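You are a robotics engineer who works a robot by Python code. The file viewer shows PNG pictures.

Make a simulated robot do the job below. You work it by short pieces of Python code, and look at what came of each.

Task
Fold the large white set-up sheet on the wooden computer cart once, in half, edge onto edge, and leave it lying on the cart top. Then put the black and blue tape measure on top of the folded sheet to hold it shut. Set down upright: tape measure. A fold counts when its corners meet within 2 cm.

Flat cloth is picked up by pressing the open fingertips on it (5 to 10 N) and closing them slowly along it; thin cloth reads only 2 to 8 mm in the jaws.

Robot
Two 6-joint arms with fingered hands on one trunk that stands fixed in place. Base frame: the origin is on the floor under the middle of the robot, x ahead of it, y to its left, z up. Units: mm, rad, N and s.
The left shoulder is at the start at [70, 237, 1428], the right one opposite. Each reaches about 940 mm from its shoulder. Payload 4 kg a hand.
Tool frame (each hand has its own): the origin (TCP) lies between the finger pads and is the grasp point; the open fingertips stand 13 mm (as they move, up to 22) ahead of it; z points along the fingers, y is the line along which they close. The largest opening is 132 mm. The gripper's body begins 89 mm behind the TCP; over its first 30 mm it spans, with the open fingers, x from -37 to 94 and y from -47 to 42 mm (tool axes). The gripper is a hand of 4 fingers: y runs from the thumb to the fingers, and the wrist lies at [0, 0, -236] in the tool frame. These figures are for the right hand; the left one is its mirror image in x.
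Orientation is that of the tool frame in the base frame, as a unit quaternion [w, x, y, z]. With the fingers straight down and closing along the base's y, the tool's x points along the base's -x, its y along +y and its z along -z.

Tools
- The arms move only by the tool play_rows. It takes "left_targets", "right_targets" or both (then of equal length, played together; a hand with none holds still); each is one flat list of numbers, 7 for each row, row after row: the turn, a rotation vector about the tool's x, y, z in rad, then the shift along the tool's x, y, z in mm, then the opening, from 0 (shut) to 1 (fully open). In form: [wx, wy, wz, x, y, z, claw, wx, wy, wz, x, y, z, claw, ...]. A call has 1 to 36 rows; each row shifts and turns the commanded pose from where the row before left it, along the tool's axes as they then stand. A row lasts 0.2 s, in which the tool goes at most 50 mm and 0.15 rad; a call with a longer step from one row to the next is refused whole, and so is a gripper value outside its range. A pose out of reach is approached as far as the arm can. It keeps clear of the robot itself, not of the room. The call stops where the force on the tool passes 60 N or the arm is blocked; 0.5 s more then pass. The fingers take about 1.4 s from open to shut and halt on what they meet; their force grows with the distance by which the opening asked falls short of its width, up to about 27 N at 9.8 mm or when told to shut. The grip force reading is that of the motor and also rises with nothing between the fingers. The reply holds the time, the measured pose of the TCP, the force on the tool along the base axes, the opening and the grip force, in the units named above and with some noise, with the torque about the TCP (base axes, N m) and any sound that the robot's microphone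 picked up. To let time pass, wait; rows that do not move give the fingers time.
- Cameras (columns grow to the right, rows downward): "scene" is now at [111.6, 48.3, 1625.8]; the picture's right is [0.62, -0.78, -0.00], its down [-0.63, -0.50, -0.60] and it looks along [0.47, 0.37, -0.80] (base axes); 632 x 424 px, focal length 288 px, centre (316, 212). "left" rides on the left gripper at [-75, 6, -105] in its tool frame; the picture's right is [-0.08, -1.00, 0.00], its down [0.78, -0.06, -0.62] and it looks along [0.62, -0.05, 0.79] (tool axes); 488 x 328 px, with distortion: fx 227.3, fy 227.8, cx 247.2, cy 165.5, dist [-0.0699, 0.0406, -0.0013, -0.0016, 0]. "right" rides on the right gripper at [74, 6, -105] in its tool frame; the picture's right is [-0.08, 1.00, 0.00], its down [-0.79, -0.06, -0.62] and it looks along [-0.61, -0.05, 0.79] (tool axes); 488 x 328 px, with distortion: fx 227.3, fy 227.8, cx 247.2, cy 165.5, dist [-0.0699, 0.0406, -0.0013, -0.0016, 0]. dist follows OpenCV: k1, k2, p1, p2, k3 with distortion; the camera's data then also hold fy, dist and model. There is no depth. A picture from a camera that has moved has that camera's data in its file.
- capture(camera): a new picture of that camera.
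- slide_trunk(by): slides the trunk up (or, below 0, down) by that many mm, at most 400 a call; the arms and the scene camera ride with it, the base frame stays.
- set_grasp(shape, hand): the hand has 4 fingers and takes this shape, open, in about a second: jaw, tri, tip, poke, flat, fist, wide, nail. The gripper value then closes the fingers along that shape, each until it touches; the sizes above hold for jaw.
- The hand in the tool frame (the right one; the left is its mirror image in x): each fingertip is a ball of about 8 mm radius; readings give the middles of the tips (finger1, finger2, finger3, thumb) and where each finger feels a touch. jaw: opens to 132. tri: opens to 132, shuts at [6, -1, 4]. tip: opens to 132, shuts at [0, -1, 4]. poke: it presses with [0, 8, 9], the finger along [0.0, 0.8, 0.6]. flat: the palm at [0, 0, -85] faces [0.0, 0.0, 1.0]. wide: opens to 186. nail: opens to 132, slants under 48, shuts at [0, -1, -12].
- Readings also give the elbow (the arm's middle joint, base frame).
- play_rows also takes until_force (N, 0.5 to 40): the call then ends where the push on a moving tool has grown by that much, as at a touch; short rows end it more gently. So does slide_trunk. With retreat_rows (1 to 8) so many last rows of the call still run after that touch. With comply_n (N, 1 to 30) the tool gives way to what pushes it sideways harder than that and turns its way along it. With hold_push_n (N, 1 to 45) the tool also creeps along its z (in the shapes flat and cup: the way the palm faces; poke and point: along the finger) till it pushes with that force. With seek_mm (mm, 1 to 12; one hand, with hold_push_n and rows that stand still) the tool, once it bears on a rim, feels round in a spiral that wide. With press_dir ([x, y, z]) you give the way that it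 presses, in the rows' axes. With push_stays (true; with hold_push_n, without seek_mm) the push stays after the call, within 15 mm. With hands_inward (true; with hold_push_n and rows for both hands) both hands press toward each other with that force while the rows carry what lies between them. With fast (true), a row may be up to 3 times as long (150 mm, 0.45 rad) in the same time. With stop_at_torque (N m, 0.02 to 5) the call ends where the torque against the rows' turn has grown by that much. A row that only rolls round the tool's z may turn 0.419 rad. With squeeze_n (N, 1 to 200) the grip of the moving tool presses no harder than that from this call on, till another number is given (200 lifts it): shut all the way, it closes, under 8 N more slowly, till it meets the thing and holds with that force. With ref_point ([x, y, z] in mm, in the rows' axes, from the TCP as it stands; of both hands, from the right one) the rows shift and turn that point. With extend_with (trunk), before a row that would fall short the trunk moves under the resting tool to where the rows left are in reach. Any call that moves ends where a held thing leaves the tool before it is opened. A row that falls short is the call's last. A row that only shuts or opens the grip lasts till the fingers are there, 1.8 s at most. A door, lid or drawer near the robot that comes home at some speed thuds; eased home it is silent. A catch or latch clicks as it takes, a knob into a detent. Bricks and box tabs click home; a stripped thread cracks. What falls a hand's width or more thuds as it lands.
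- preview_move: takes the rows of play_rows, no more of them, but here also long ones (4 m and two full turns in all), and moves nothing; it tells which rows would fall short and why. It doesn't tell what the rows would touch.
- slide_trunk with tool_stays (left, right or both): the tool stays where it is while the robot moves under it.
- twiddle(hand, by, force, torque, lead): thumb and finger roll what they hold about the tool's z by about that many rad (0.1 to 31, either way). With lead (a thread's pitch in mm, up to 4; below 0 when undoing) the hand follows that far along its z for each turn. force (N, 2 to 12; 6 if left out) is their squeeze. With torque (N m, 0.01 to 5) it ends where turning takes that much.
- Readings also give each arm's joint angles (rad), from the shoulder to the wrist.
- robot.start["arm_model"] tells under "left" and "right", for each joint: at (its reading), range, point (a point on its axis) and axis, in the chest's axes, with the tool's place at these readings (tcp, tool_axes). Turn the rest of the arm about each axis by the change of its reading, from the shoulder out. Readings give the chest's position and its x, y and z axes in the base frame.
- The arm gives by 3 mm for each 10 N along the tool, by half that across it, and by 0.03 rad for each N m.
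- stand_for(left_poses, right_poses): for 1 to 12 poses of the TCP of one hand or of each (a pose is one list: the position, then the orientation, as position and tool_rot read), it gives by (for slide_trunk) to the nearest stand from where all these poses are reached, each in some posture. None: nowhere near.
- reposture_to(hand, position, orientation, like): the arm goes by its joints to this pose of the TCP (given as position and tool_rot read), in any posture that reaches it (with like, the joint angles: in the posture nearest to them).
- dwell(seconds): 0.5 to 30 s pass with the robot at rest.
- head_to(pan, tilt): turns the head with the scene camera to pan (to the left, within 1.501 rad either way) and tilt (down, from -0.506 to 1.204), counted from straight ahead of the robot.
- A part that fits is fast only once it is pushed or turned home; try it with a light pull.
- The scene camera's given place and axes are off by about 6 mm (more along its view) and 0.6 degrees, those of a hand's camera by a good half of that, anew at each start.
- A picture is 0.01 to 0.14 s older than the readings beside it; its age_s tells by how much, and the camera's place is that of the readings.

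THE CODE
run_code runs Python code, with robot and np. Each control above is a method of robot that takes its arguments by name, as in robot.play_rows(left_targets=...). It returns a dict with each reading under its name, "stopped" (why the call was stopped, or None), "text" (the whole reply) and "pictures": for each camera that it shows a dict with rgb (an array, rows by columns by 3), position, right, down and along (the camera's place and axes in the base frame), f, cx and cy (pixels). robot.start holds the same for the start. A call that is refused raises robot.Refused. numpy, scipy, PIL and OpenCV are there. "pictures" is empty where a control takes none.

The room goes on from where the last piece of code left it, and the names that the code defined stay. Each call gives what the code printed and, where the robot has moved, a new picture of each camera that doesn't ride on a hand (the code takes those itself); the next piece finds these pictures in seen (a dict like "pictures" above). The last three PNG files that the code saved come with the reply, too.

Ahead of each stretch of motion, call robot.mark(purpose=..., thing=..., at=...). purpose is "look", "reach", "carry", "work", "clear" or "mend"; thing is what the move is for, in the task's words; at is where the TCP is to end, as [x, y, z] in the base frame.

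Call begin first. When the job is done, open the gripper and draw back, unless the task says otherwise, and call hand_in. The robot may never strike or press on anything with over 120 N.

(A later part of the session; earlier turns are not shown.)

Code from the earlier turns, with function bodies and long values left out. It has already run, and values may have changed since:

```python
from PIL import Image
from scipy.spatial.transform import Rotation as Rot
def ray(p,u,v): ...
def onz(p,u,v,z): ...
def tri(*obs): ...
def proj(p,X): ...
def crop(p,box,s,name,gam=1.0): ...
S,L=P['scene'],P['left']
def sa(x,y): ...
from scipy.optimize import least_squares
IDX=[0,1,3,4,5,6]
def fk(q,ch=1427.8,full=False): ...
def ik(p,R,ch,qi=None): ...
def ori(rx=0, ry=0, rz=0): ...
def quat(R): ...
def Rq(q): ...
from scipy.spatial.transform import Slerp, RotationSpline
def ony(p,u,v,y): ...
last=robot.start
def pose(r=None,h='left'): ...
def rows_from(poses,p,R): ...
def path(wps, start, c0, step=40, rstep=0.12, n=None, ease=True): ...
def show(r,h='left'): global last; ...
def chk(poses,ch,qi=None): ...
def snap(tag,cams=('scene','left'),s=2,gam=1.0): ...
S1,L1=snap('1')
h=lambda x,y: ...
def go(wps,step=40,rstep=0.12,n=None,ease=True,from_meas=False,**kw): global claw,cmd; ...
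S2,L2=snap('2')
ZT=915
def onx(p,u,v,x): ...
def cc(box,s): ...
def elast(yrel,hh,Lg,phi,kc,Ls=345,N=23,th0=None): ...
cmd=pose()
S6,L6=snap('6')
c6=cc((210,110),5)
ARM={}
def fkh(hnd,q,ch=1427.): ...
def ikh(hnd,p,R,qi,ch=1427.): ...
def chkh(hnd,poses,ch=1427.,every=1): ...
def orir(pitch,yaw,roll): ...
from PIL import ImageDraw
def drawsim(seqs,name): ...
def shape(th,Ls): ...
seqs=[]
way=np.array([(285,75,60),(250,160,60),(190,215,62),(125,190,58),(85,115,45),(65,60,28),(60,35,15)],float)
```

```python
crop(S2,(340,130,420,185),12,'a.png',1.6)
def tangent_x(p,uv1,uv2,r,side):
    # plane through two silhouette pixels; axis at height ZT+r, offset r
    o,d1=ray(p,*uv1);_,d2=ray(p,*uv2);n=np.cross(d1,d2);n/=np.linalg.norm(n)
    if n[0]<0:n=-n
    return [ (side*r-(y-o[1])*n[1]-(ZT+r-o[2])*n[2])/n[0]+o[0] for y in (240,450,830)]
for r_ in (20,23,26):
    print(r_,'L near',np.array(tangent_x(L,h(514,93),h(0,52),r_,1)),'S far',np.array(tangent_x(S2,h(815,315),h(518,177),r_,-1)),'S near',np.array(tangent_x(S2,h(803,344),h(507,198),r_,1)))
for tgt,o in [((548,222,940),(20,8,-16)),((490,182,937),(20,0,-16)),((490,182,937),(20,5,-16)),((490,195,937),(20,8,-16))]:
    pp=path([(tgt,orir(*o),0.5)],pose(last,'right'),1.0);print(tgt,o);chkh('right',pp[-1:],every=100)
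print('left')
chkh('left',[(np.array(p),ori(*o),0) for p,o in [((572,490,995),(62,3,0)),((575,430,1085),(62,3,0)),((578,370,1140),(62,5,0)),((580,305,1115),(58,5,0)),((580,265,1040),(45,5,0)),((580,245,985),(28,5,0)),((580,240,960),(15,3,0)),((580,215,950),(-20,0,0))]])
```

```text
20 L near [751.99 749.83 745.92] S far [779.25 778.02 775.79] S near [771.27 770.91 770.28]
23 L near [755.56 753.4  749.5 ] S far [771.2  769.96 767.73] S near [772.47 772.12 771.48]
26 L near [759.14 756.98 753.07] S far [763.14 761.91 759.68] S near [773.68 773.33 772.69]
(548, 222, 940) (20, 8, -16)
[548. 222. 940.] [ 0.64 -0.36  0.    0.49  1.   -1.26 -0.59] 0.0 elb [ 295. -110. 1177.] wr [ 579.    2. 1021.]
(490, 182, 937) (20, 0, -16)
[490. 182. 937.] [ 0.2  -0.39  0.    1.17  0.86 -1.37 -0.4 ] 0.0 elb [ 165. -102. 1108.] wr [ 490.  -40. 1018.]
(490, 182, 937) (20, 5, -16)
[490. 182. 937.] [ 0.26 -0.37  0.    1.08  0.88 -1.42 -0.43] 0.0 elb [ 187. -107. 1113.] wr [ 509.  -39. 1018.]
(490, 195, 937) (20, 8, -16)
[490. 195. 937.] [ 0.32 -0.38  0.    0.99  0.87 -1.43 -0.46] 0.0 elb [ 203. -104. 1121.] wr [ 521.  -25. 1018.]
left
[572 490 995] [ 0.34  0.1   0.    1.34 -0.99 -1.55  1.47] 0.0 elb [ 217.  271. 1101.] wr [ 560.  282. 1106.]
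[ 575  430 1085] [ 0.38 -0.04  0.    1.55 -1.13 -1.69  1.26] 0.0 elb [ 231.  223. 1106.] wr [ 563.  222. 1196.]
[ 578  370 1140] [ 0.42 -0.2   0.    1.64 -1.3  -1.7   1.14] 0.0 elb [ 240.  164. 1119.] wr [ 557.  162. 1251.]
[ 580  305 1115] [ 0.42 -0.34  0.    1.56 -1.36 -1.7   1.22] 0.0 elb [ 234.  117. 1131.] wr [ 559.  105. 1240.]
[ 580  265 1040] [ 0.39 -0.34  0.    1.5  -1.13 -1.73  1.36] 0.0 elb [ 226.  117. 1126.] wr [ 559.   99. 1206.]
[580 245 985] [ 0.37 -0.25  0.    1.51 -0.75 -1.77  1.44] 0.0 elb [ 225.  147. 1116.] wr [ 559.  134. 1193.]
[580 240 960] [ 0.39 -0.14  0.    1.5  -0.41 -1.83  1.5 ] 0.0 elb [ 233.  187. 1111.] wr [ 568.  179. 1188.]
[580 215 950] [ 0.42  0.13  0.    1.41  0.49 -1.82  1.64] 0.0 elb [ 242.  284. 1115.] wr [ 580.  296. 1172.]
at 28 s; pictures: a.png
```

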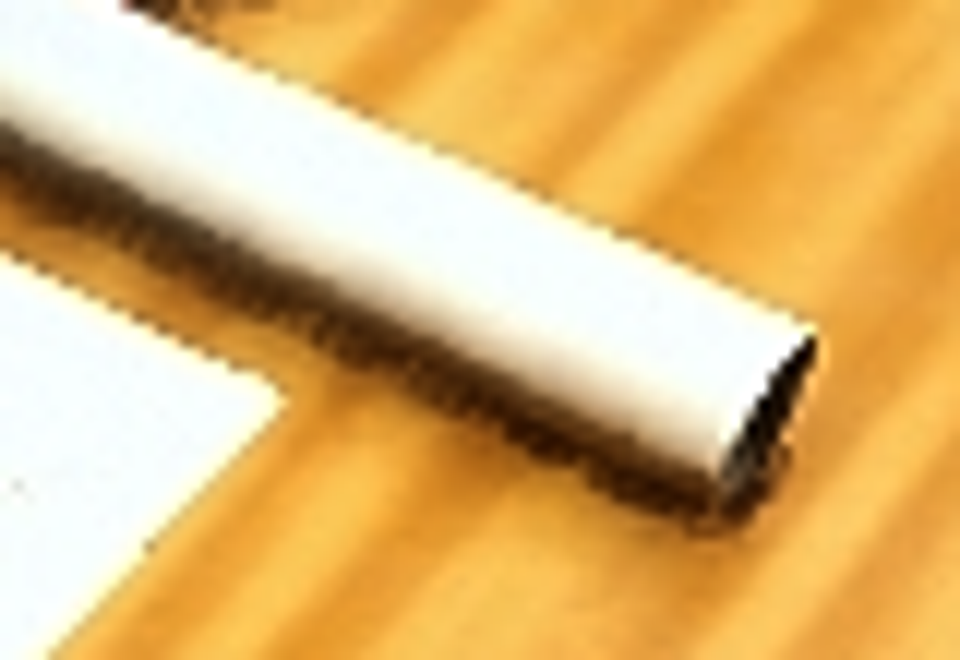

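```python
CM={'left':cmd,'right':pose(last,'right')};CL={'left':0.0,'right':1.0}
def go2(left=None,right=None,step=40,rstep=0.12,n=None,ease=True,preview=False,**kw):
    W={k:v for k,v in (('left',left),('right',right)) if v is not None}
    if n is None: n=max(len(path(v,CM[k],CL[k],step,rstep,None,ease)) for k,v in W.items())
    PP={k:path(v,CM[k],CL[k],step,rstep,n,ease) for k,v in W.items()}
    args={k+'_targets':rows_from(PP[k],*CM[k]) for k in W}
    if preview:
        print(n,'rows',robot.preview_move(**args)['text']);return PP
    r=robot.play_rows(**args,**kw)
    for k in W:
        show(r,k);CL[k]=PP[k][-1][2]
        CM[k]=(PP[k][-1][0],PP[k][-1][1]) if not (r['stopped'] or 'hold_push_n' in kw) else pose(r,k)
    return r
wr=[((530,135,975),orir(20,6,-16),0.5)]
PP=go2(right=wr,preview=True)
```

```text
16 rows right hand would fall short: row 2, 3, 4, 5 (row 2: joint 5 at its end (1 is at the shoulder); short by 12.0 mm and 0.052 rad; the last pose is in reach with the trunk moved by -600.0 mm; with extend_with the robot looks for a place from which the rows are in reach)
right fingertips at the last pose, as now bent (base frame): [[594.0, 160.0, 1013.0], [601.0, 153.0, 992.0], [609.0, 147.0, 971.0], [461.0, 124.0, 953.0]]
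at 28 s; pictures: scene
```

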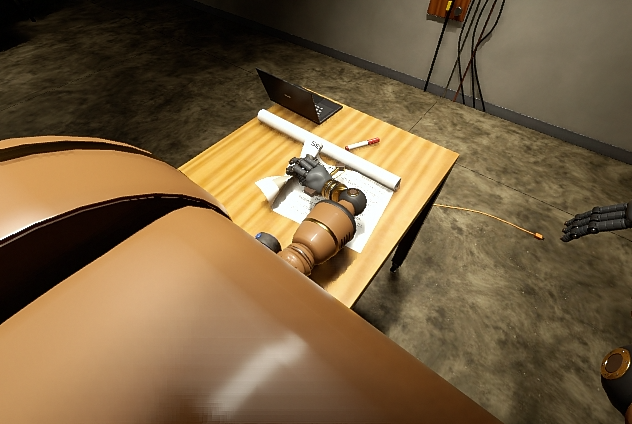

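```python
Rs,Re=CM['right'][1],orir(20,6,-16)
Rm=Slerp([0,1],Rot.from_matrix([Rs,Re]))(0.4).as_matrix()
Rm=Rot.from_euler('y',-10,degrees=True).as_matrix()@Rm
wr=[((675,-90,1035),Rm,0.8),((530,135,975),Re,0.5)]
PP=path(wr,CM['right'],1.0,40,0.12)
t=robot.preview_move(right_targets=rows_from(PP,*CM['right']))['text'];print(t)
if t.startswith('every row'):
    robot.mark(purpose='reach',thing='set-up sheet',at=[548,222,940])
    r=go2(right=wr)
    S7,R7=snap('7',('scene','right'))
```

```text
right hand would fall short: row 14, 15, 16 (row 14: the arm would meet the robot's body; short by 21.0 mm and 0.07 rad; the last pose is in reach with the trunk moved by -600.0 mm; with extend_with the robot looks for a place from which the rows are in reach)
right fingertips at the last pose, as now bent (base frame): [[595.0, 160.0, 1013.0], [602.0, 153.0, 992.0], [609.0, 146.0, 971.0], [461.0, 124.0, 954.0]]
at 28 s; pictures: scene
```

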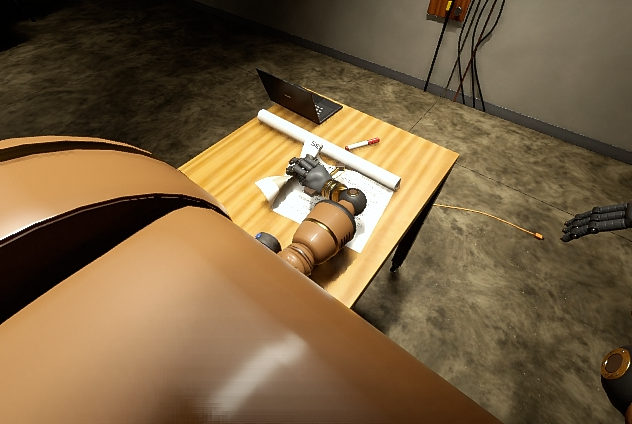

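```python
def prev(left=None,right=None,n=None):
    W={k:v for k,v in (('left',left),('right',right)) if v is not None}
    if n is None: n=min(36,max(len(path(v,CM[k],CL[k],48,0.14,None,False)) for k,v in W.items()))
    args={k+'_targets':rows_from(path(v,CM[k],CL[k],48,0.14,n,False),*CM[k]) for k,v in W.items()}
    t=robot.preview_move(**args)['text']
    return str(n)+' rows: '+' | '.join(l for l in t.split('\n') if 'fingertips' not in l)
lw=[((575,600,1100),ori(40,10,0),0)]
print('left away',prev(lw,wr))
for tgt,o in [((530,135,975),(20,6,-16)),((548,222,940),(20,8,-16)),((490,182,937),(20,0,-16)),((570,182,937),(20,0,-16)),((570,182,937),(10,0,-16)),((640,182,937),(20,0,-16)),((640,182,937),(10,0,-16)),((640,230,937),(10,0,-16)),((570,160,937),(10,10,-16))]:
    print(tgt,o,robot.stand_for(right_poses=[list(tgt)+quat(orir(*o))])['text'],prev(lw,[wr[0],(tgt,orir(*o),0.5)])[:230])
    q,e=ikh('right',np.array(tgt),orir(*o),[0.5,-0.3,0,0.8,0.9,-1.3,-0.5]);print('    ',q,round(e,1),fkh('right',q)[2][3])
```

```text
left away 12 rows: right hand would fall short: row 11, 12 (row 11: the arm would meet the robot's body; short by 18.0 mm and 0.07 rad; the last pose is in reach with the trunk moved by -600.0 mm; with extend_with the robot looks for a place from which the rows are in reach)
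(530, 135, 975) (20, 6, -16) by: -600.0 12 rows: right hand would fall short: row 11, 12 (row 11: the arm would meet the robot's body; short by 18.0 mm and 0.07 rad; the last pose is in reach with the trunk moved by -600.0 mm; with extend_with the robot looks for a plac
     [ 0.36 -0.28  0.    1.11  0.96 -1.52 -0.35] 0.0 [ 219.35 -136.41 1116.  ]
(548, 222, 940) (20, 8, -16) by: None 12 rows: right hand would fall short: row 11, 12 (row 11: the arm would meet the robot's body; short by 38.0 mm and 0.105 rad; the last pose is in reach with the trunk moved by -750.0 mm; with extend_with the robot looks for a pla
     [ 0.64 -0.36  0.    0.49  1.   -1.26 -0.59] 0.0 [ 294.98 -109.77 1177.39]
(490, 182, 937) (20, 0, -16) by: -800.0 13 rows: right hand would fall short: row 10, 11, 12, 13 (row 10: the arm would meet the robot's body; short by 8.0 mm and 0.017 rad; the last pose is in reach with the trunk moved by -800.0 mm; with extend_with the robot looks fo
     [ 0.2  -0.39  0.    1.17  0.86 -1.37 -0.4 ] 0.0 [ 164.79 -101.7  1107.73]
(570, 182, 937) (20, 0, -16) by: -700.0 13 rows: right hand would fall short: row 12, 13 (row 12: the arm would meet the robot's body; short by 26.0 mm and 0.087 rad; the last pose is in reach with the trunk moved by -700.0 mm; with extend_with the robot looks for a pla
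     [ 0.51 -0.32  0.    0.73  1.   -1.25 -0.48] 0.0 [ 263.26 -125.41 1145.37]
(570, 182, 937) (10, 0, -16) by: -700.0 14 rows: right hand would fall short: row 14 (row 14: the arm would meet the robot's body; short by 14.0 mm and 0.052 rad; the last pose is in reach with the trunk moved by -700.0 mm; with extend_with the robot looks for a place f
     [ 0.63 -0.28  0.    0.42  1.3  -1.24 -0.74] 0.0 [ 297.67 -139.2  1166.84]
(640, 182, 937) (20, 0, -16) by: -600.0 13 rows: right hand would fall short: row 11, 12, 13 (row 11: the arm is stretched; short by 23.0 mm and 0.087 rad; the last pose is in reach with the trunk moved by -50.0 mm; with extend_with the robot looks for a place from whic
     [ 0.85 -0.28  0.    0.18  1.18 -1.07 -0.69] 18.4 [ 349.44 -136.33 1224.92]
(640, 182, 937) (10, 0, -16) by: -600.0 14 rows: right hand would fall short: row 10, 11, 12, 13, 14 (row 10: the arm is stretched; short by 11.0 mm and 0.052 rad; the last pose is in reach with the trunk moved by -100.0 mm; with extend_with the robot looks for a place 
     [ 0.81 -0.27  0.    0.18  1.35 -1.1  -0.8 ] 31.9 [ 341.68 -142.27 1211.9 ]
(640, 230, 937) (10, 0, -16) by: -700.0 14 rows: right hand would fall short: row 10, 11, 12, 13, 14 (row 10: the arm is stretched; short by 24.0 mm and 0.087 rad; the last pose is in reach with the trunk moved by -700.0 mm; with extend_with the robot looks for a place 
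     [ 0.81 -0.34  0.    0.18  1.33 -1.   -0.79] 41.8 [ 335.76 -118.88 1216.05]
(570, 160, 937) (10, 10, -16) by: -600.0 13 rows: right hand would fall short: row 11, 12, 13 (row 11: the arm is stretched; short by 33.0 mm and 0.14 rad; the last pose is in reach with the trunk moved by -50.0 mm; with extend_with the robot looks for a place from which
     [ 0.79 -0.24  0.    0.18  1.28 -1.34 -0.84] 13.2 [ 338.21 -152.07 1203.62]
at 28 s; pictures: scene
```

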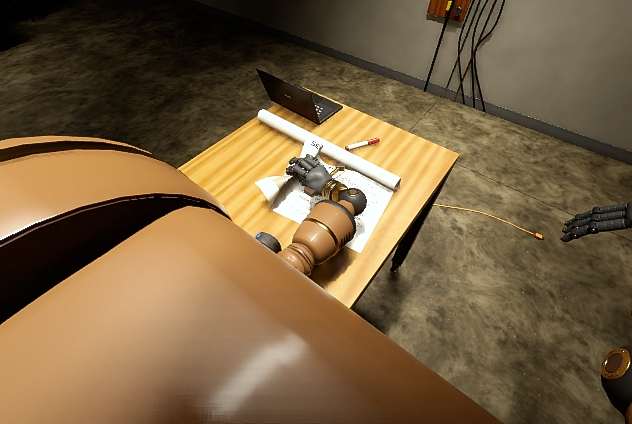

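```python
lw=[((540,575,1015),ori(82,3,-2),0),((543,610,1110),ori(88,2,0),0),((553,615,1220),ori(96,1,0),0),((560,610,1275),ori(100,0,0),0)]
print(prev(lw))
lw2=lw+[((562,520,1220),ori(95,0,0),0),((562,400,1130),ori(60,0,0),0),((562,370,1060),ori(10,0,0),0),((562,400,990),ori(-35,0,0),0),((562,470,960),ori(-25,0,0),0),((562,490,935),ori(0,0,0),0)]
print(prev(lw2,n=36))
chkh('left',path(lw2,CM['left'],0,40,0.12),every=2)
```

```text
8 rows: every row is in reach
36 rows: left hand would fall short: row 21, 22, 23, 24, 25, 26, 27, 28, 29, 30, 31, 32, 33 (row 21: joint 5 at its end (1 is at the shoulder); short by 10.0 mm and 0.157 rad; another posture of the arm reaches the last pose; with extend_with the robot looks for a place from which the rows are in reach)
[564. 515. 993.] [ 0.29  0.09  0.    1.17 -1.36 -1.41  1.67] 0.0 elb [ 201.  269. 1094.] wr [ 537.  283. 1026.]
[ 540.  574. 1014.] [ 0.23  0.22  0.    1.28 -1.23 -1.42  1.6 ] 0.0 elb [ 181.  314. 1094.] wr [ 519.  341. 1047.]
[ 542.  606. 1085.] [ 0.26  0.3   0.    1.37 -1.22 -1.47  1.49] 0.0 elb [ 189.  342. 1105.] wr [ 531.  371. 1099.]
[ 547.  614. 1165.] [ 0.31  0.34  0.    1.47 -1.26 -1.5   1.36] 0.0 elb [ 201.  356. 1114.] wr [ 541.  378. 1157.]
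[ 557.  614. 1250.] [ 0.38  0.36  0.    1.54 -1.33 -1.5   1.22] 0.0 elb [ 224.  364. 1128.] wr [ 554.  380. 1218.]
[ 561.  577. 1257.] [ 0.4   0.27  0.    1.56 -1.42 -1.52  1.18] 0.0 elb [ 234.  333. 1122.] wr [ 561.  343. 1225.]
[ 562.  504. 1209.] [ 0.39  0.08  0.    1.56 -1.51 -1.56  1.2 ] 0.0 elb [ 233.  265. 1108.] wr [ 562.  268. 1204.]
[ 562.  447. 1171.] [ 0.4  -0.05  0.    1.59 -1.43 -1.66  1.16] 0.0 elb [ 238.  217. 1110.] wr [ 562.  216. 1222.]
[ 562.  406. 1138.] [ 0.42 -0.12  0.    1.62 -1.28 -1.77  1.14] 0.0 elb [ 243.  195. 1115.] wr [ 562.  194. 1242.]
[ 562.  390. 1114.] [ 0.45 -0.08  0.    1.66 -1.03 -1.9   1.14] 0.0 elb [ 252.  209. 1118.] wr [ 562.  209. 1265.]
[ 562.  379. 1095.] [ 0.46 -0.    0.    1.69 -0.74 -2.01  1.19] 4.3 elb [ 257.  235. 1120.] wr [ 560.  236. 1281.]
[ 562.  372. 1078.] [ 0.43  0.09  0.    1.72 -0.42 -2.01  1.31] 25.1 elb [ 246.  269. 1116.] wr [ 549.  267. 1277.]
[ 562.  370. 1059.] [ 0.41  0.3   0.    1.71  0.15 -2.01  1.53] 26.7 elb [ 235.  344. 1127.] wr [ 543.  339. 1278.]
[ 562.  373. 1040.] [ 0.45  0.42  0.    1.59  0.52 -2.01  1.62] 5.8 elb [ 239.  383. 1146.] wr [ 557.  394. 1272.]
[ 562.  381. 1019.] [ 0.45  0.52  0.    1.44  0.82 -1.9   1.61] 0.0 elb [ 232.  415. 1160.] wr [ 562.  454. 1244.]
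[562. 395. 997.] [ 0.46  0.59  0.    1.21  1.08 -1.8   1.48] 0.0 elb [ 230.  435. 1174.] wr [ 562.  519. 1198.]
[562. 459. 965.] [ 0.52  0.62  0.    1.    0.99 -1.75  1.3 ] 0.0 elb [ 242.  445. 1190.] wr [ 562.  567. 1176.]
[562. 483. 946.] [ 0.48  0.59  0.    1.08  0.76 -1.7   1.33] 0.0 elb [ 235.  437. 1179.] wr [ 562.  542. 1174.]
[562. 490. 936.] [ 0.44  0.54  0.    1.19  0.53 -1.69  1.38] 0.0 elb [ 228.  420. 1162.] wr [ 562.  500. 1172.]
[562. 490. 935.] [ 0.43  0.52  0.    1.22  0.48 -1.69  1.4 ] 0.0 elb [ 227.  416. 1158.] wr [ 562.  490. 1171.]
at 28 s; pictures: scene
```

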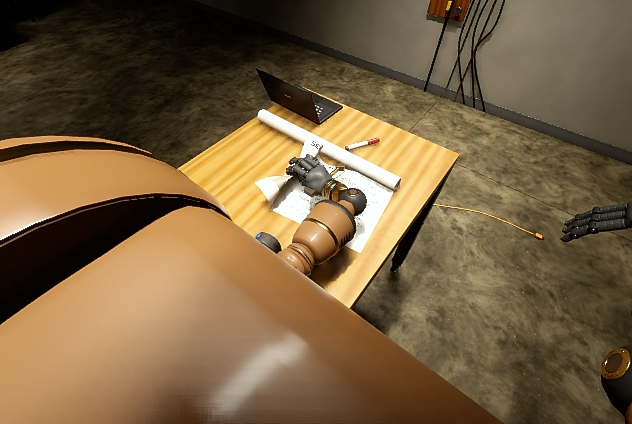

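```python
robot.mark(purpose='mend',thing='set-up sheet',at=[560,610,1272])
lw=[((540,575,1012),ori(82,3,-2),0),((543,610,1110),ori(88,2,0),0),((553,615,1220),ori(96,1,0),0),((560,610,1272),ori(100,0,0),0)]
r=go2(left=lw,step=17)
S7,L7=snap('7')
crop(S7,(170,60,420,290),4.5,'a.png',1.3)
```

```text
t 32.6 stopped None
  position [560.6, 609.7, 1273.2]
  tool_rot [0.0, 0.002, 0.641, 0.768]
  wrist_force [0.5, -0.6, -0.2]
  wrist_torque [0.0, -0.02, -0.01]
  finger_gap 0.0
  grip_force 26.8
  fingertips [[-23.2, -6.6, -1.2], [-0.1, 15.2, 7.1], [23.5, -5.1, -0.1], [0.5, 2.0, -1.0]]
  joint angles [0.408, 0.36, 0.0, 1.541, -1.379, -1.492, 1.196]
  chest [0.4, -0.9, 1427.0]
  > left joints allow a turn about the tool's z of: [4.189, -1.745]
at 34 s; pictures: scene, scene.png, left.png, a.png
```

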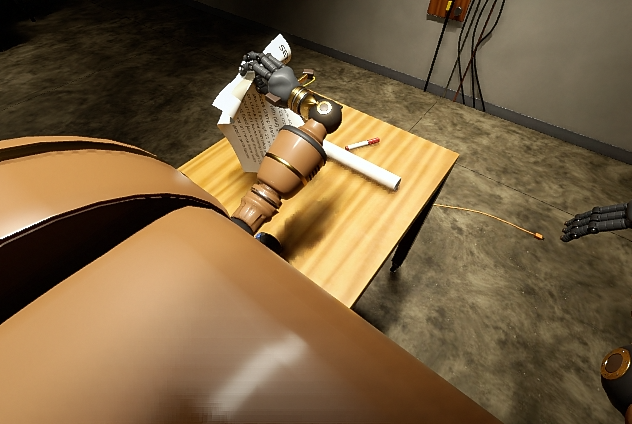

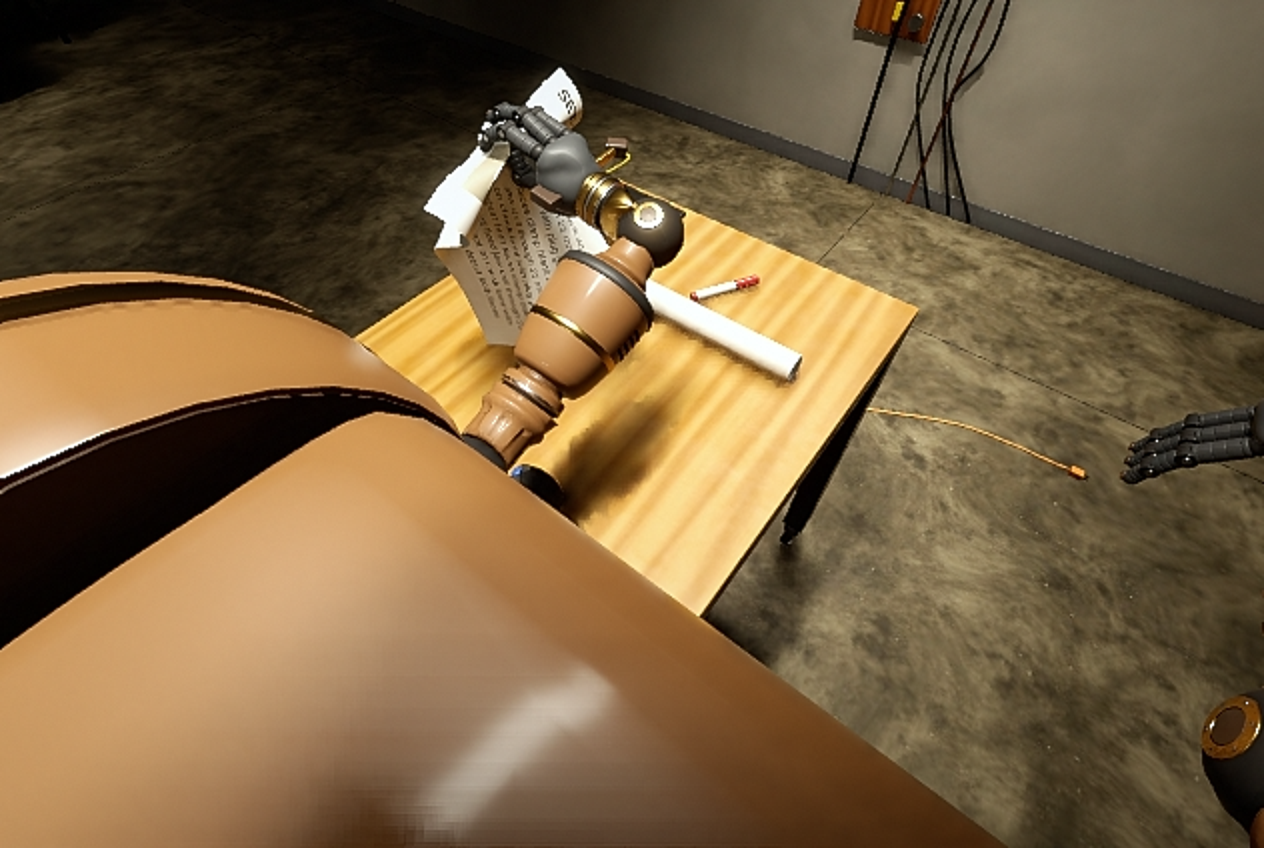

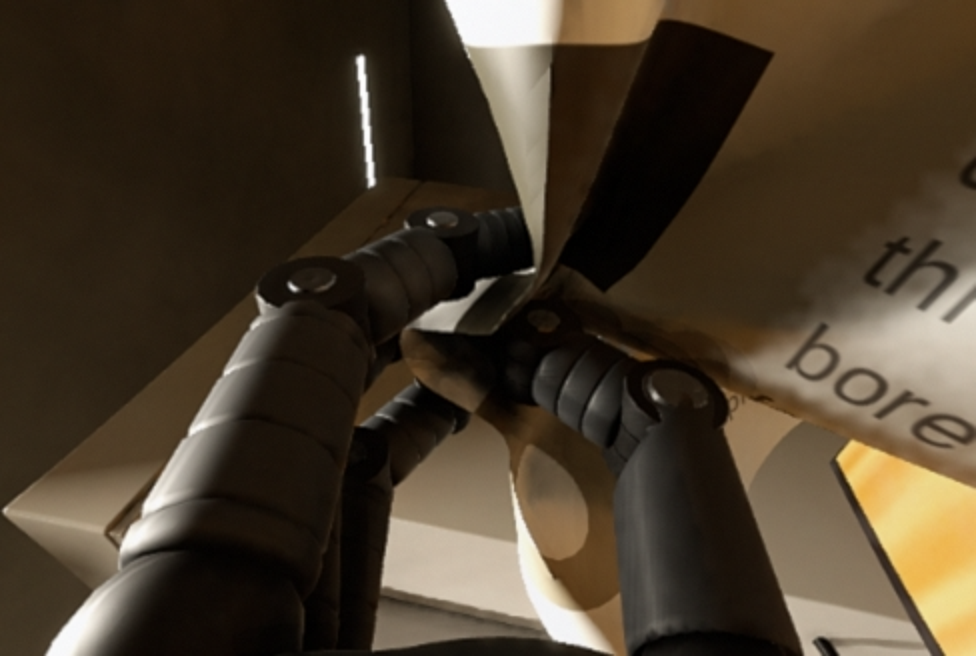

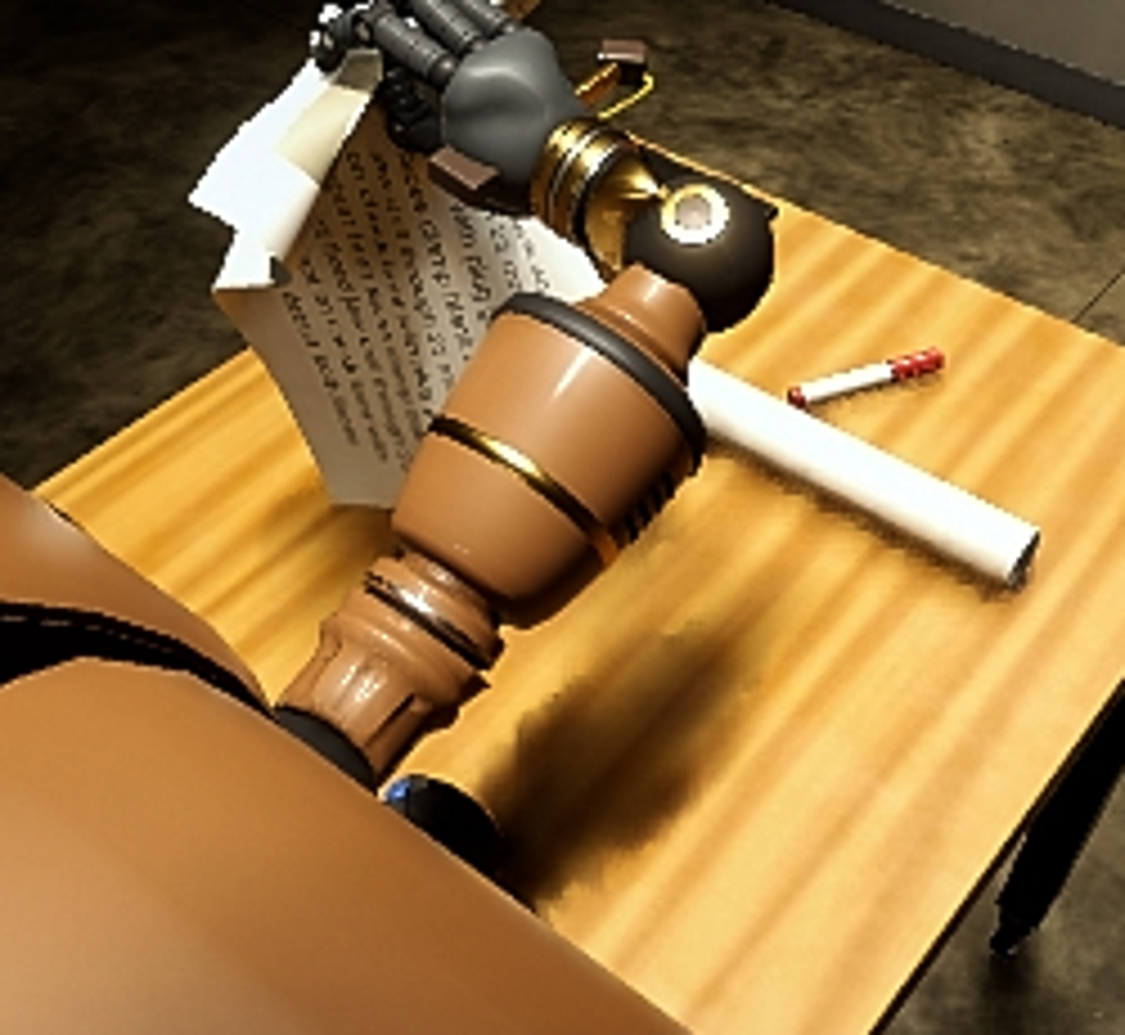

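```python
c7=cc((170,60),4.5)
pp_,R_=pose();apex=pp_+R_@[0,-8,10]
print('apex',apex)
def onsph(p,uv,c,r):
    o,d=ray(p,*uv);b=d@(c-o);q=b*b-((c-o)@(c-o)-r*r)
    return (o+d*(b+np.sqrt(max(q,0))),o+d*(b-np.sqrt(max(q,0))))
print('NR corner',onsph(S7,c7(335,503),apex,360), onz(S7,*c7(335,503),ZT))
print('bottom edge pt',onsph(S7,c7(393,507),apex,345))
print('kink',onsph(S7,c7(215,290),apex,160))
print('NL',onsph(S7,c7(190,200),apex,155))
print('far edge',onsph(S7,c7(600,285),apex,280),onsph(S7,c7(540,225),apex,250))
crop(S7,(200,20,330,185),7,'a.png',0.8)
crop(L7,(240,0,488,328),3.5,'b.png',0.6)
```

```text
apex [ 560.61  620.97 1267.12]
NR corner (array([515.67, 686.41, 915.98]), array([ 310.4 ,  362.3 , 1276.37])) [516.23 687.29 915.  ]
bottom edge pt (array([535.67, 641.87, 923.65]), array([ 334.62,  360.51, 1256.34]))
kink (array([ 461.81,  665.36, 1149.36]), array([ 414.94,  582.78, 1213.07]))
NL (array([ 497.11,  722.81, 1169.03]), array([ 412.6 ,  574.98, 1269.07]))
far edge (array([ 722.12,  587.7 , 1040.83]), array([ 463.48,  359.23, 1288.48])) (array([ 716.73,  638.93, 1072.68]), array([ 464.64,  392.92, 1302.94]))
at 34 s; pictures: a.png, b.png
```

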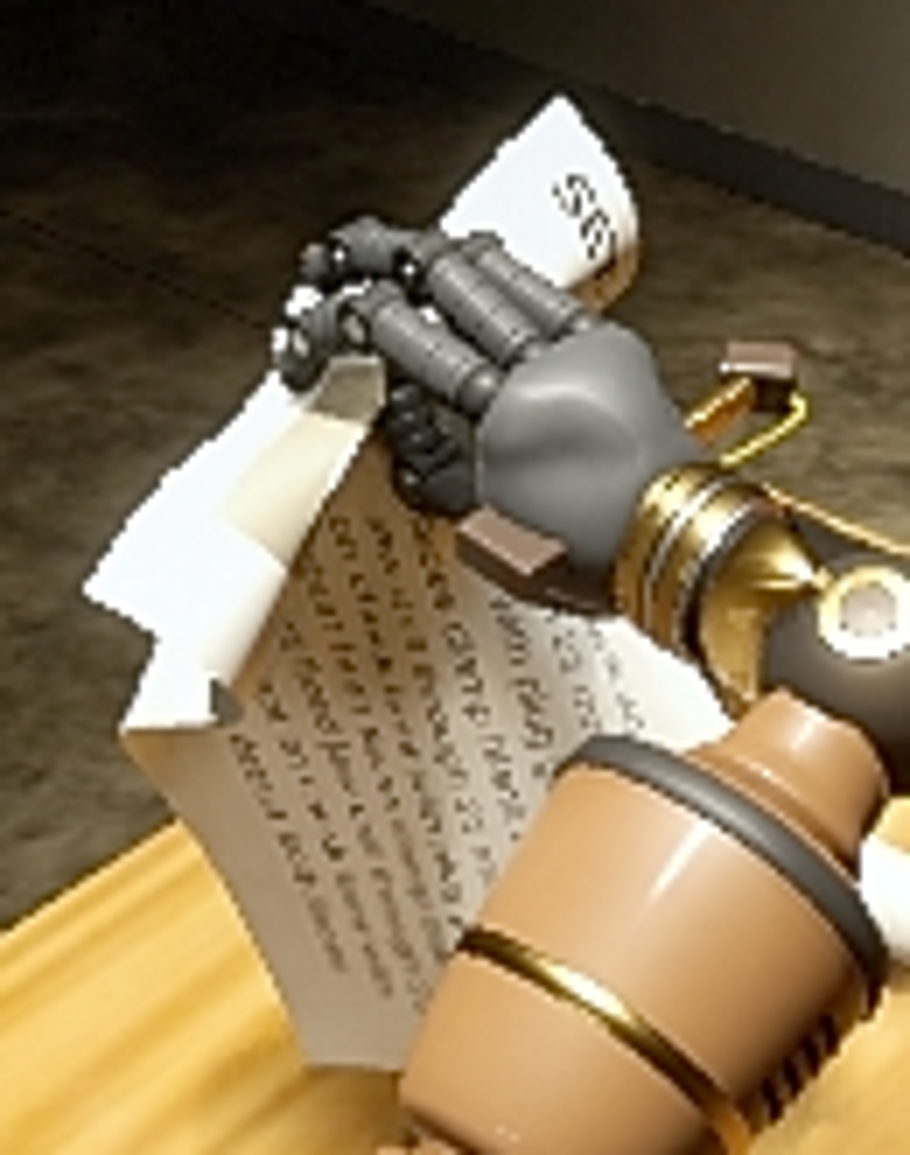

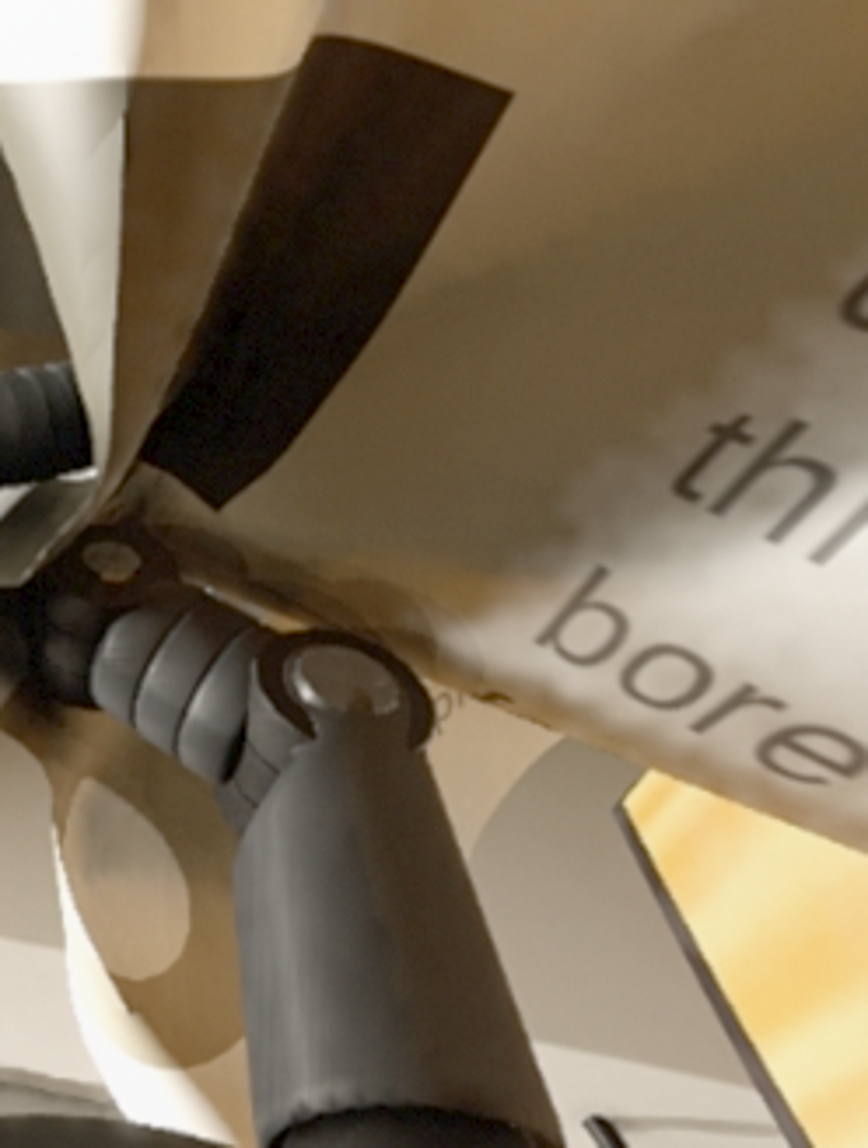

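```python
robot.mark(purpose='work',thing='set-up sheet',at=[562,480,935])
lw=[((558,545,1248),ori(100,0,0),0),((556,470,1195),ori(96,0,0),0),((556,420,1135),ori(88,0,0),0)]
r=go2(left=lw,step=18)
S8,L8=snap('8')
crop(S8,(190,80,400,270),5.5,'a.png',1.0)
```

```text
t 37.3 stopped None
  position [557.4, 420.9, 1135.2]
  tool_rot [-0.001, 0.0, 0.718, 0.696]
  wrist_force [0.7, 0.7, 0.1]
  wrist_torque [0.01, -0.02, 0.04]
  finger_gap 0.0
  grip_force 27.1
  fingertips [[-23.2, -6.6, -1.2], [-0.1, 15.2, 7.1], [23.4, -6.8, -0.9], [0.5, 2.0, -1.0]]
  joint angles [0.337, -0.122, 0.0, 1.443, -1.662, -1.595, 1.36]
  chest [0.4, -1.0, 1427.0]
  > left joints allow a turn about the tool's z of: [4.363, -1.571]
at 37 s; pictures: scene, scene.png, left.png, a.png
```

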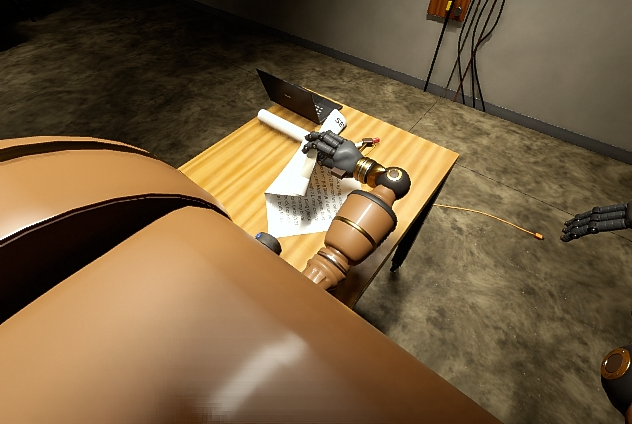

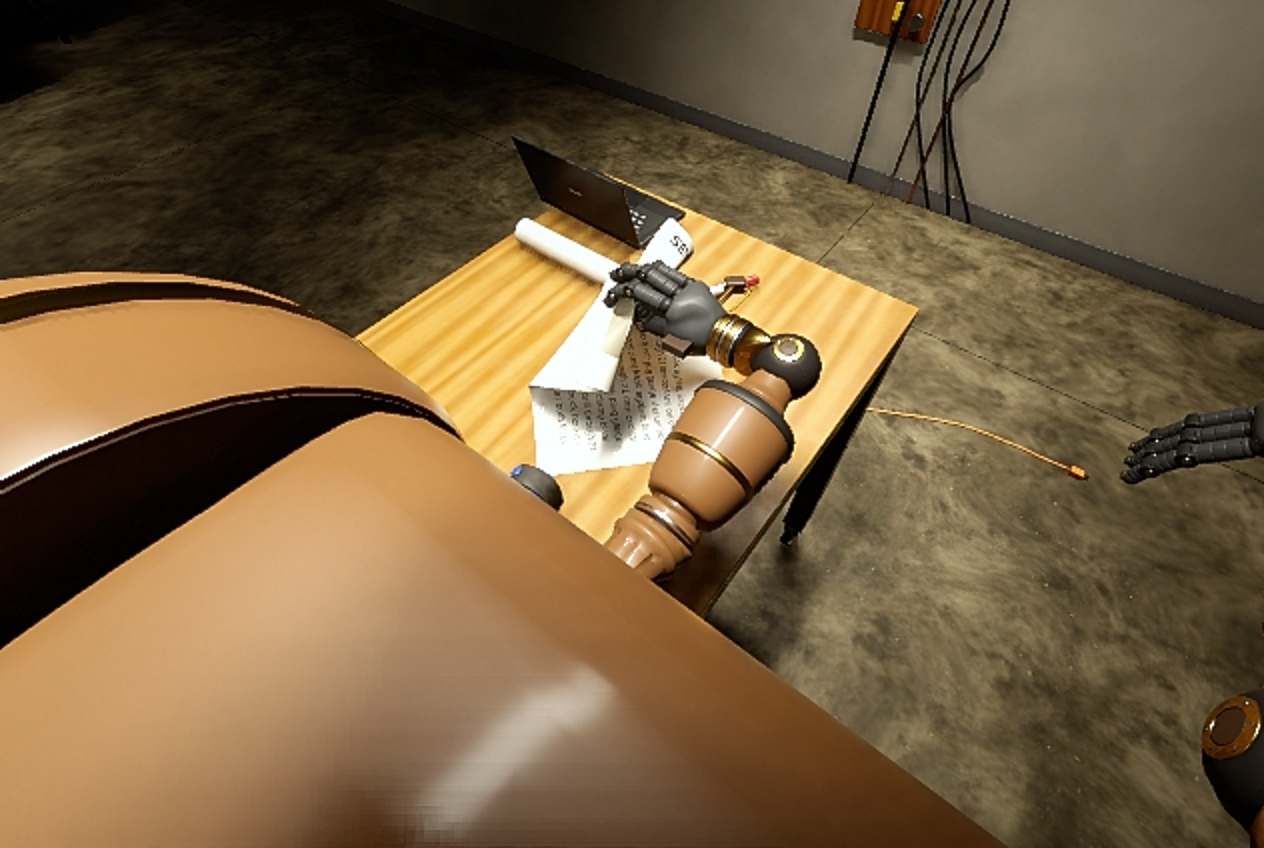

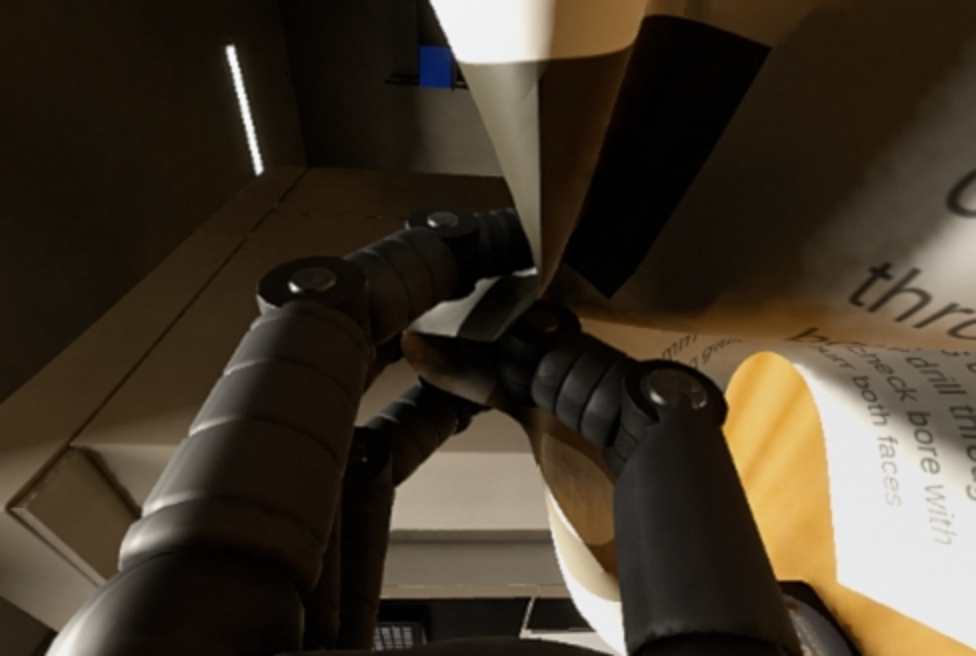

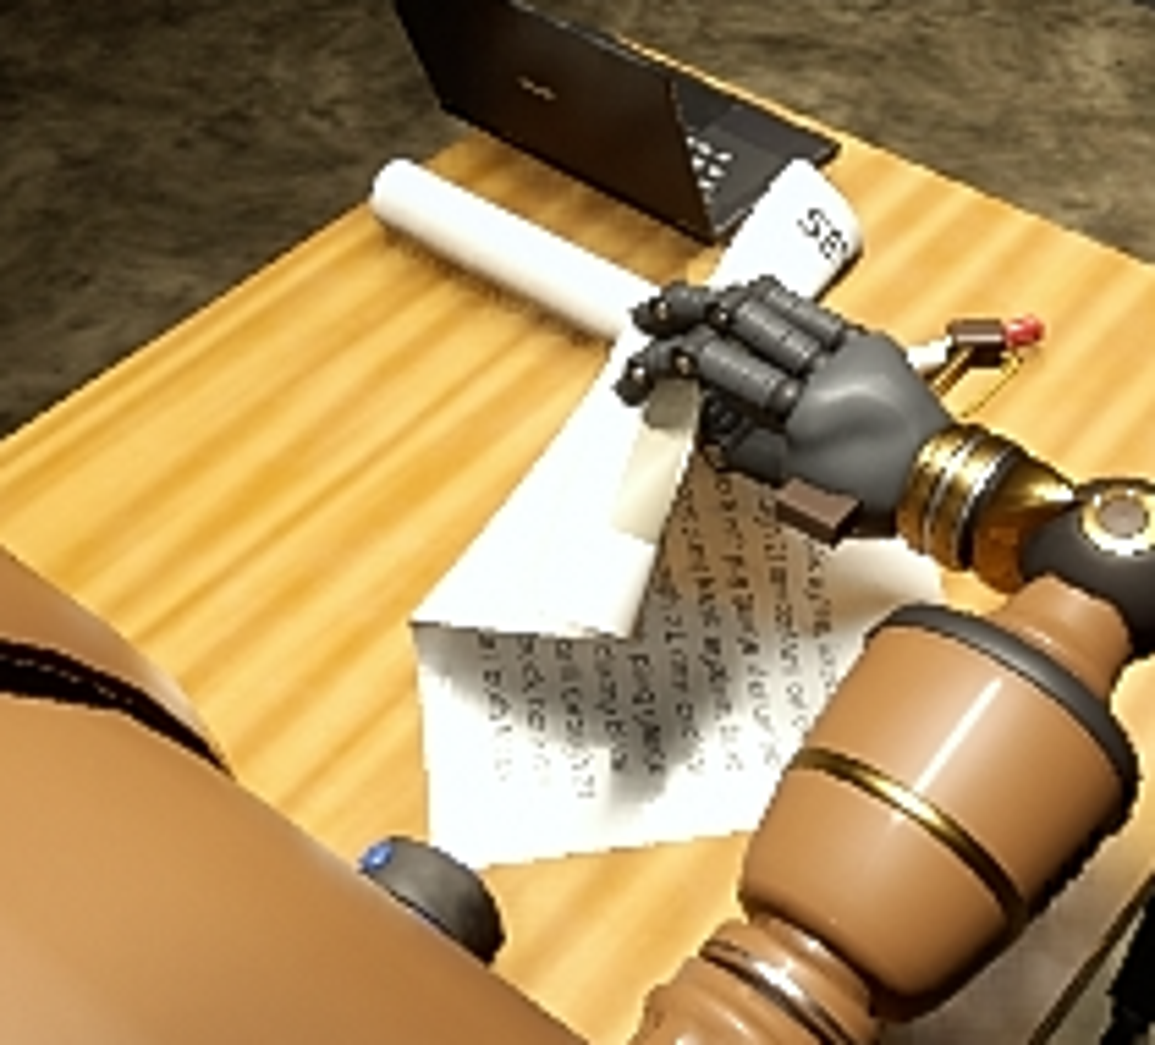

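```python
c8=cc((190,80),5.5)
pp_,R_=pose();apex=pp_+R_@[0,-8,10];print(apex)
print('NR tri',tri((S8,*c8(436,874)),(L8,*h(840,583))),onz(L8,*h(840,583),ZT),onz(S8,*c8(436,874),ZT))
print('faces end',tri((S8,*c8(505,782)),(L8,*h(893,507))))
print('with end',tri((S8,*c8(548,790)),(L8,*h(943,545))))
for xy in [(480,868),(620,850),(752,830)]: print('edge S',onz(S8,*c8(*xy),ZT))
for xy in [(900,613),(976,652)]: print('edge L',onz(L8,*h(*xy),ZT))
for xy in [(835,520),(828,440),(815,395),(795,362),(765,351),(735,370),(725,400)]: print('near L',onz(L8,*h(*xy),ZT))
for xy in [(430,800),(422,700),(413,625)]: print('near S',onz(S8,*c8(*xy),ZT))
print('far',onz(S8,*c8(945,600),ZT),onz(S8,*c8(935,570),ZT),onz(S8,*c8(905,540),ZT), onsph(S8,c8(945,600),apex,280))
crop(L8,(300,140,488,328),5,'b.png',0.8)
crop(S8,(250,140,380,250),8,'a.png',2.0)
```

```text
[ 557.37  430.65 1126.89]
NR tri (array([371.26, 423.33, 917.37]), [np.float64(4.2331340848169425), np.float64(4.233134084817017)]) [370.96 419.77 915.  ] [372.65 429.4  915.  ]
faces end (array([436.01, 433.84, 919.58]), [np.float64(4.085572851768525), np.float64(4.085572851768731)])
with end (array([445.71, 410.4 , 921.85]), [np.float64(4.457369625327171), np.float64(4.4573696253272646)])
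edge S [389.73 413.79 915.  ]
edge S [444.19 363.12 915.  ]
edge S [497.9  315.76 915.  ]
edge L [396.31 395.93 915.  ]
edge L [418.27 375.28 915.  ]
near L [395.1  445.54 915.  ]
near L [426.48 480.46 915.  ]
near L [439.55 506.08 915.  ]
near L [443.41 533.37 915.  ]
near L [428.55 562.1  915.  ]
near L [391.86 580.39 915.  ]
near L [362.98 573.55 915.  ]
near S [404.73 464.93 915.  ]
near S [451.77 516.93 915.  ]
near S [489.06 560.75 915.  ]
far [701.14 324.62 915.  ] [717.93 342.72 915.  ] [727.57 371.09 915.  ] (array([703.4 , 325.68, 912.28]), array([ 437.36,  200.94, 1232.86]))
at 37 s; pictures: b.png, a.png
```

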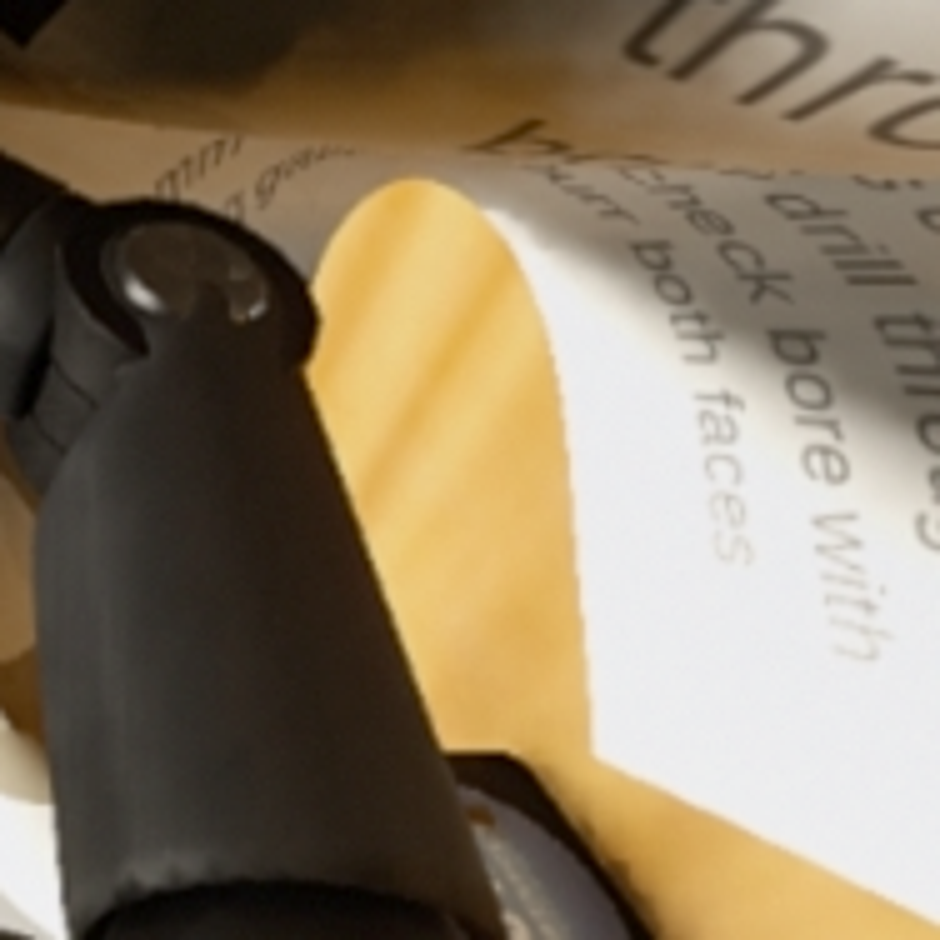

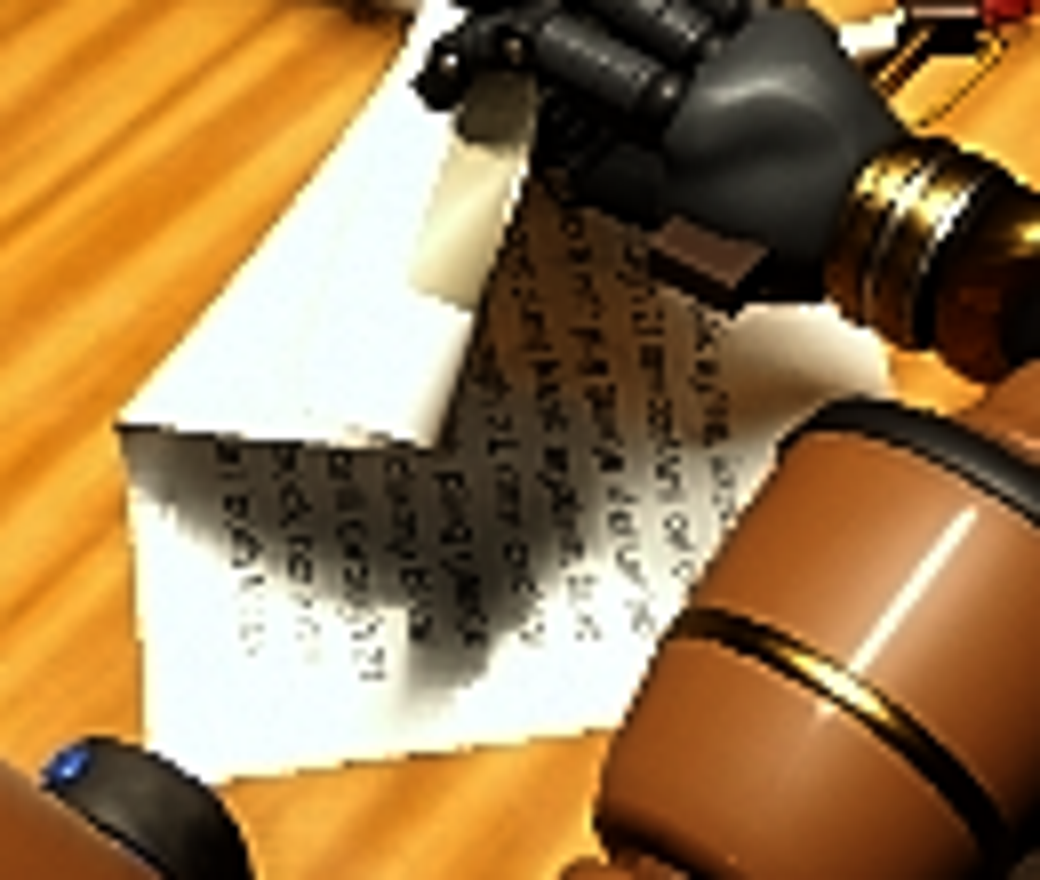

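```python
NR=np.array([371,421,915.]);ub=np.array([0.742,-0.67,0]);vb=np.array([0.67,0.742,0])
def onplane(p,uv,c,n):
    o,d=ray(p,*uv);return o+d*((c-o)@n)/(d@n)
cb=cc((300,140),5)
for xy in [(592,756),(577,600),(562,420),(545,310),(515,235),(470,193),(415,180),(360,205),(318,275)]:
    X=onplane(L8,cb(*xy),NR,ub);print('L',X,(X-NR)@vb,X[2]-ZT)
for xy in [(430,800),(422,700),(413,625)]:
    X=onplane(S8,c8(*xy),NR,ub);print('S',X,(X-NR)@vb,X[2]-ZT)
print('NL',onsph(S8,c8(413,622),apex,155),'rollend',onsph(S8,c8(630,638),apex,150),'FL',onsph(S8,c8(803,157),apex,155),onsph(S8,c8(862,235),apex,150))
print('NL6',onsph(S6,c6(223,365),np.array([572,510,985]),155),onsph(S6,c6(490,135),np.array([572,510,985]),155))
```

```text
L [370.58 420.53 916.56] -0.6323402313283478 1.5648532117216973
L [393.99 446.46 916.78] 34.29546732663841 1.7849309305373708
L [422.38 477.9  916.77] 76.64866201842273 1.7733769154292531
L [440.39 497.85 918.93] 103.51171087860288 3.929474247647704
L [452.87 511.66 925.52] 122.12195650173277 10.51712359857629
L [459.77 519.31 937.08] 132.42285286389213 22.075269470360467
L [461.66 521.41 951.98] 135.24603574891134 36.97923691403662
L [457.13 516.38 967.38] 128.47753620635996 52.37585433651043
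L [445.33 503.32 979.6 ] 110.88467176204712 64.59883398951729
S [383.81 435.19 965.7 ] 19.109415435260388 50.696315937803206
S [427.84 483.94 964.99] 84.7851586376949 49.98837912140459
S [453.1  511.92 982.68] 122.4657591961264 67.68151292873006
NL (array([ 410.57,  453.68, 1065.21]), array([ 410.57,  453.68, 1065.21])) rollend (array([517.99, 414.75, 983.03]), array([ 437.44,  342.09, 1110.35])) FL (array([ 707.74,  450.79, 1158.66]), array([ 573.29,  359.99, 1263.93])) (array([ 705.93,  410.3 , 1131.1 ]), array([ 577.32,  331.94, 1238.07]))
NL6 (array([504.49, 626.73, 908.56]), array([ 429.43,  516.2 , 1045.51])) (array([716.47, 564.14, 999.95]), array([ 591.19,  457.28, 1129.49]))
at 37 s; pictures: none, as the robot has not moved
```

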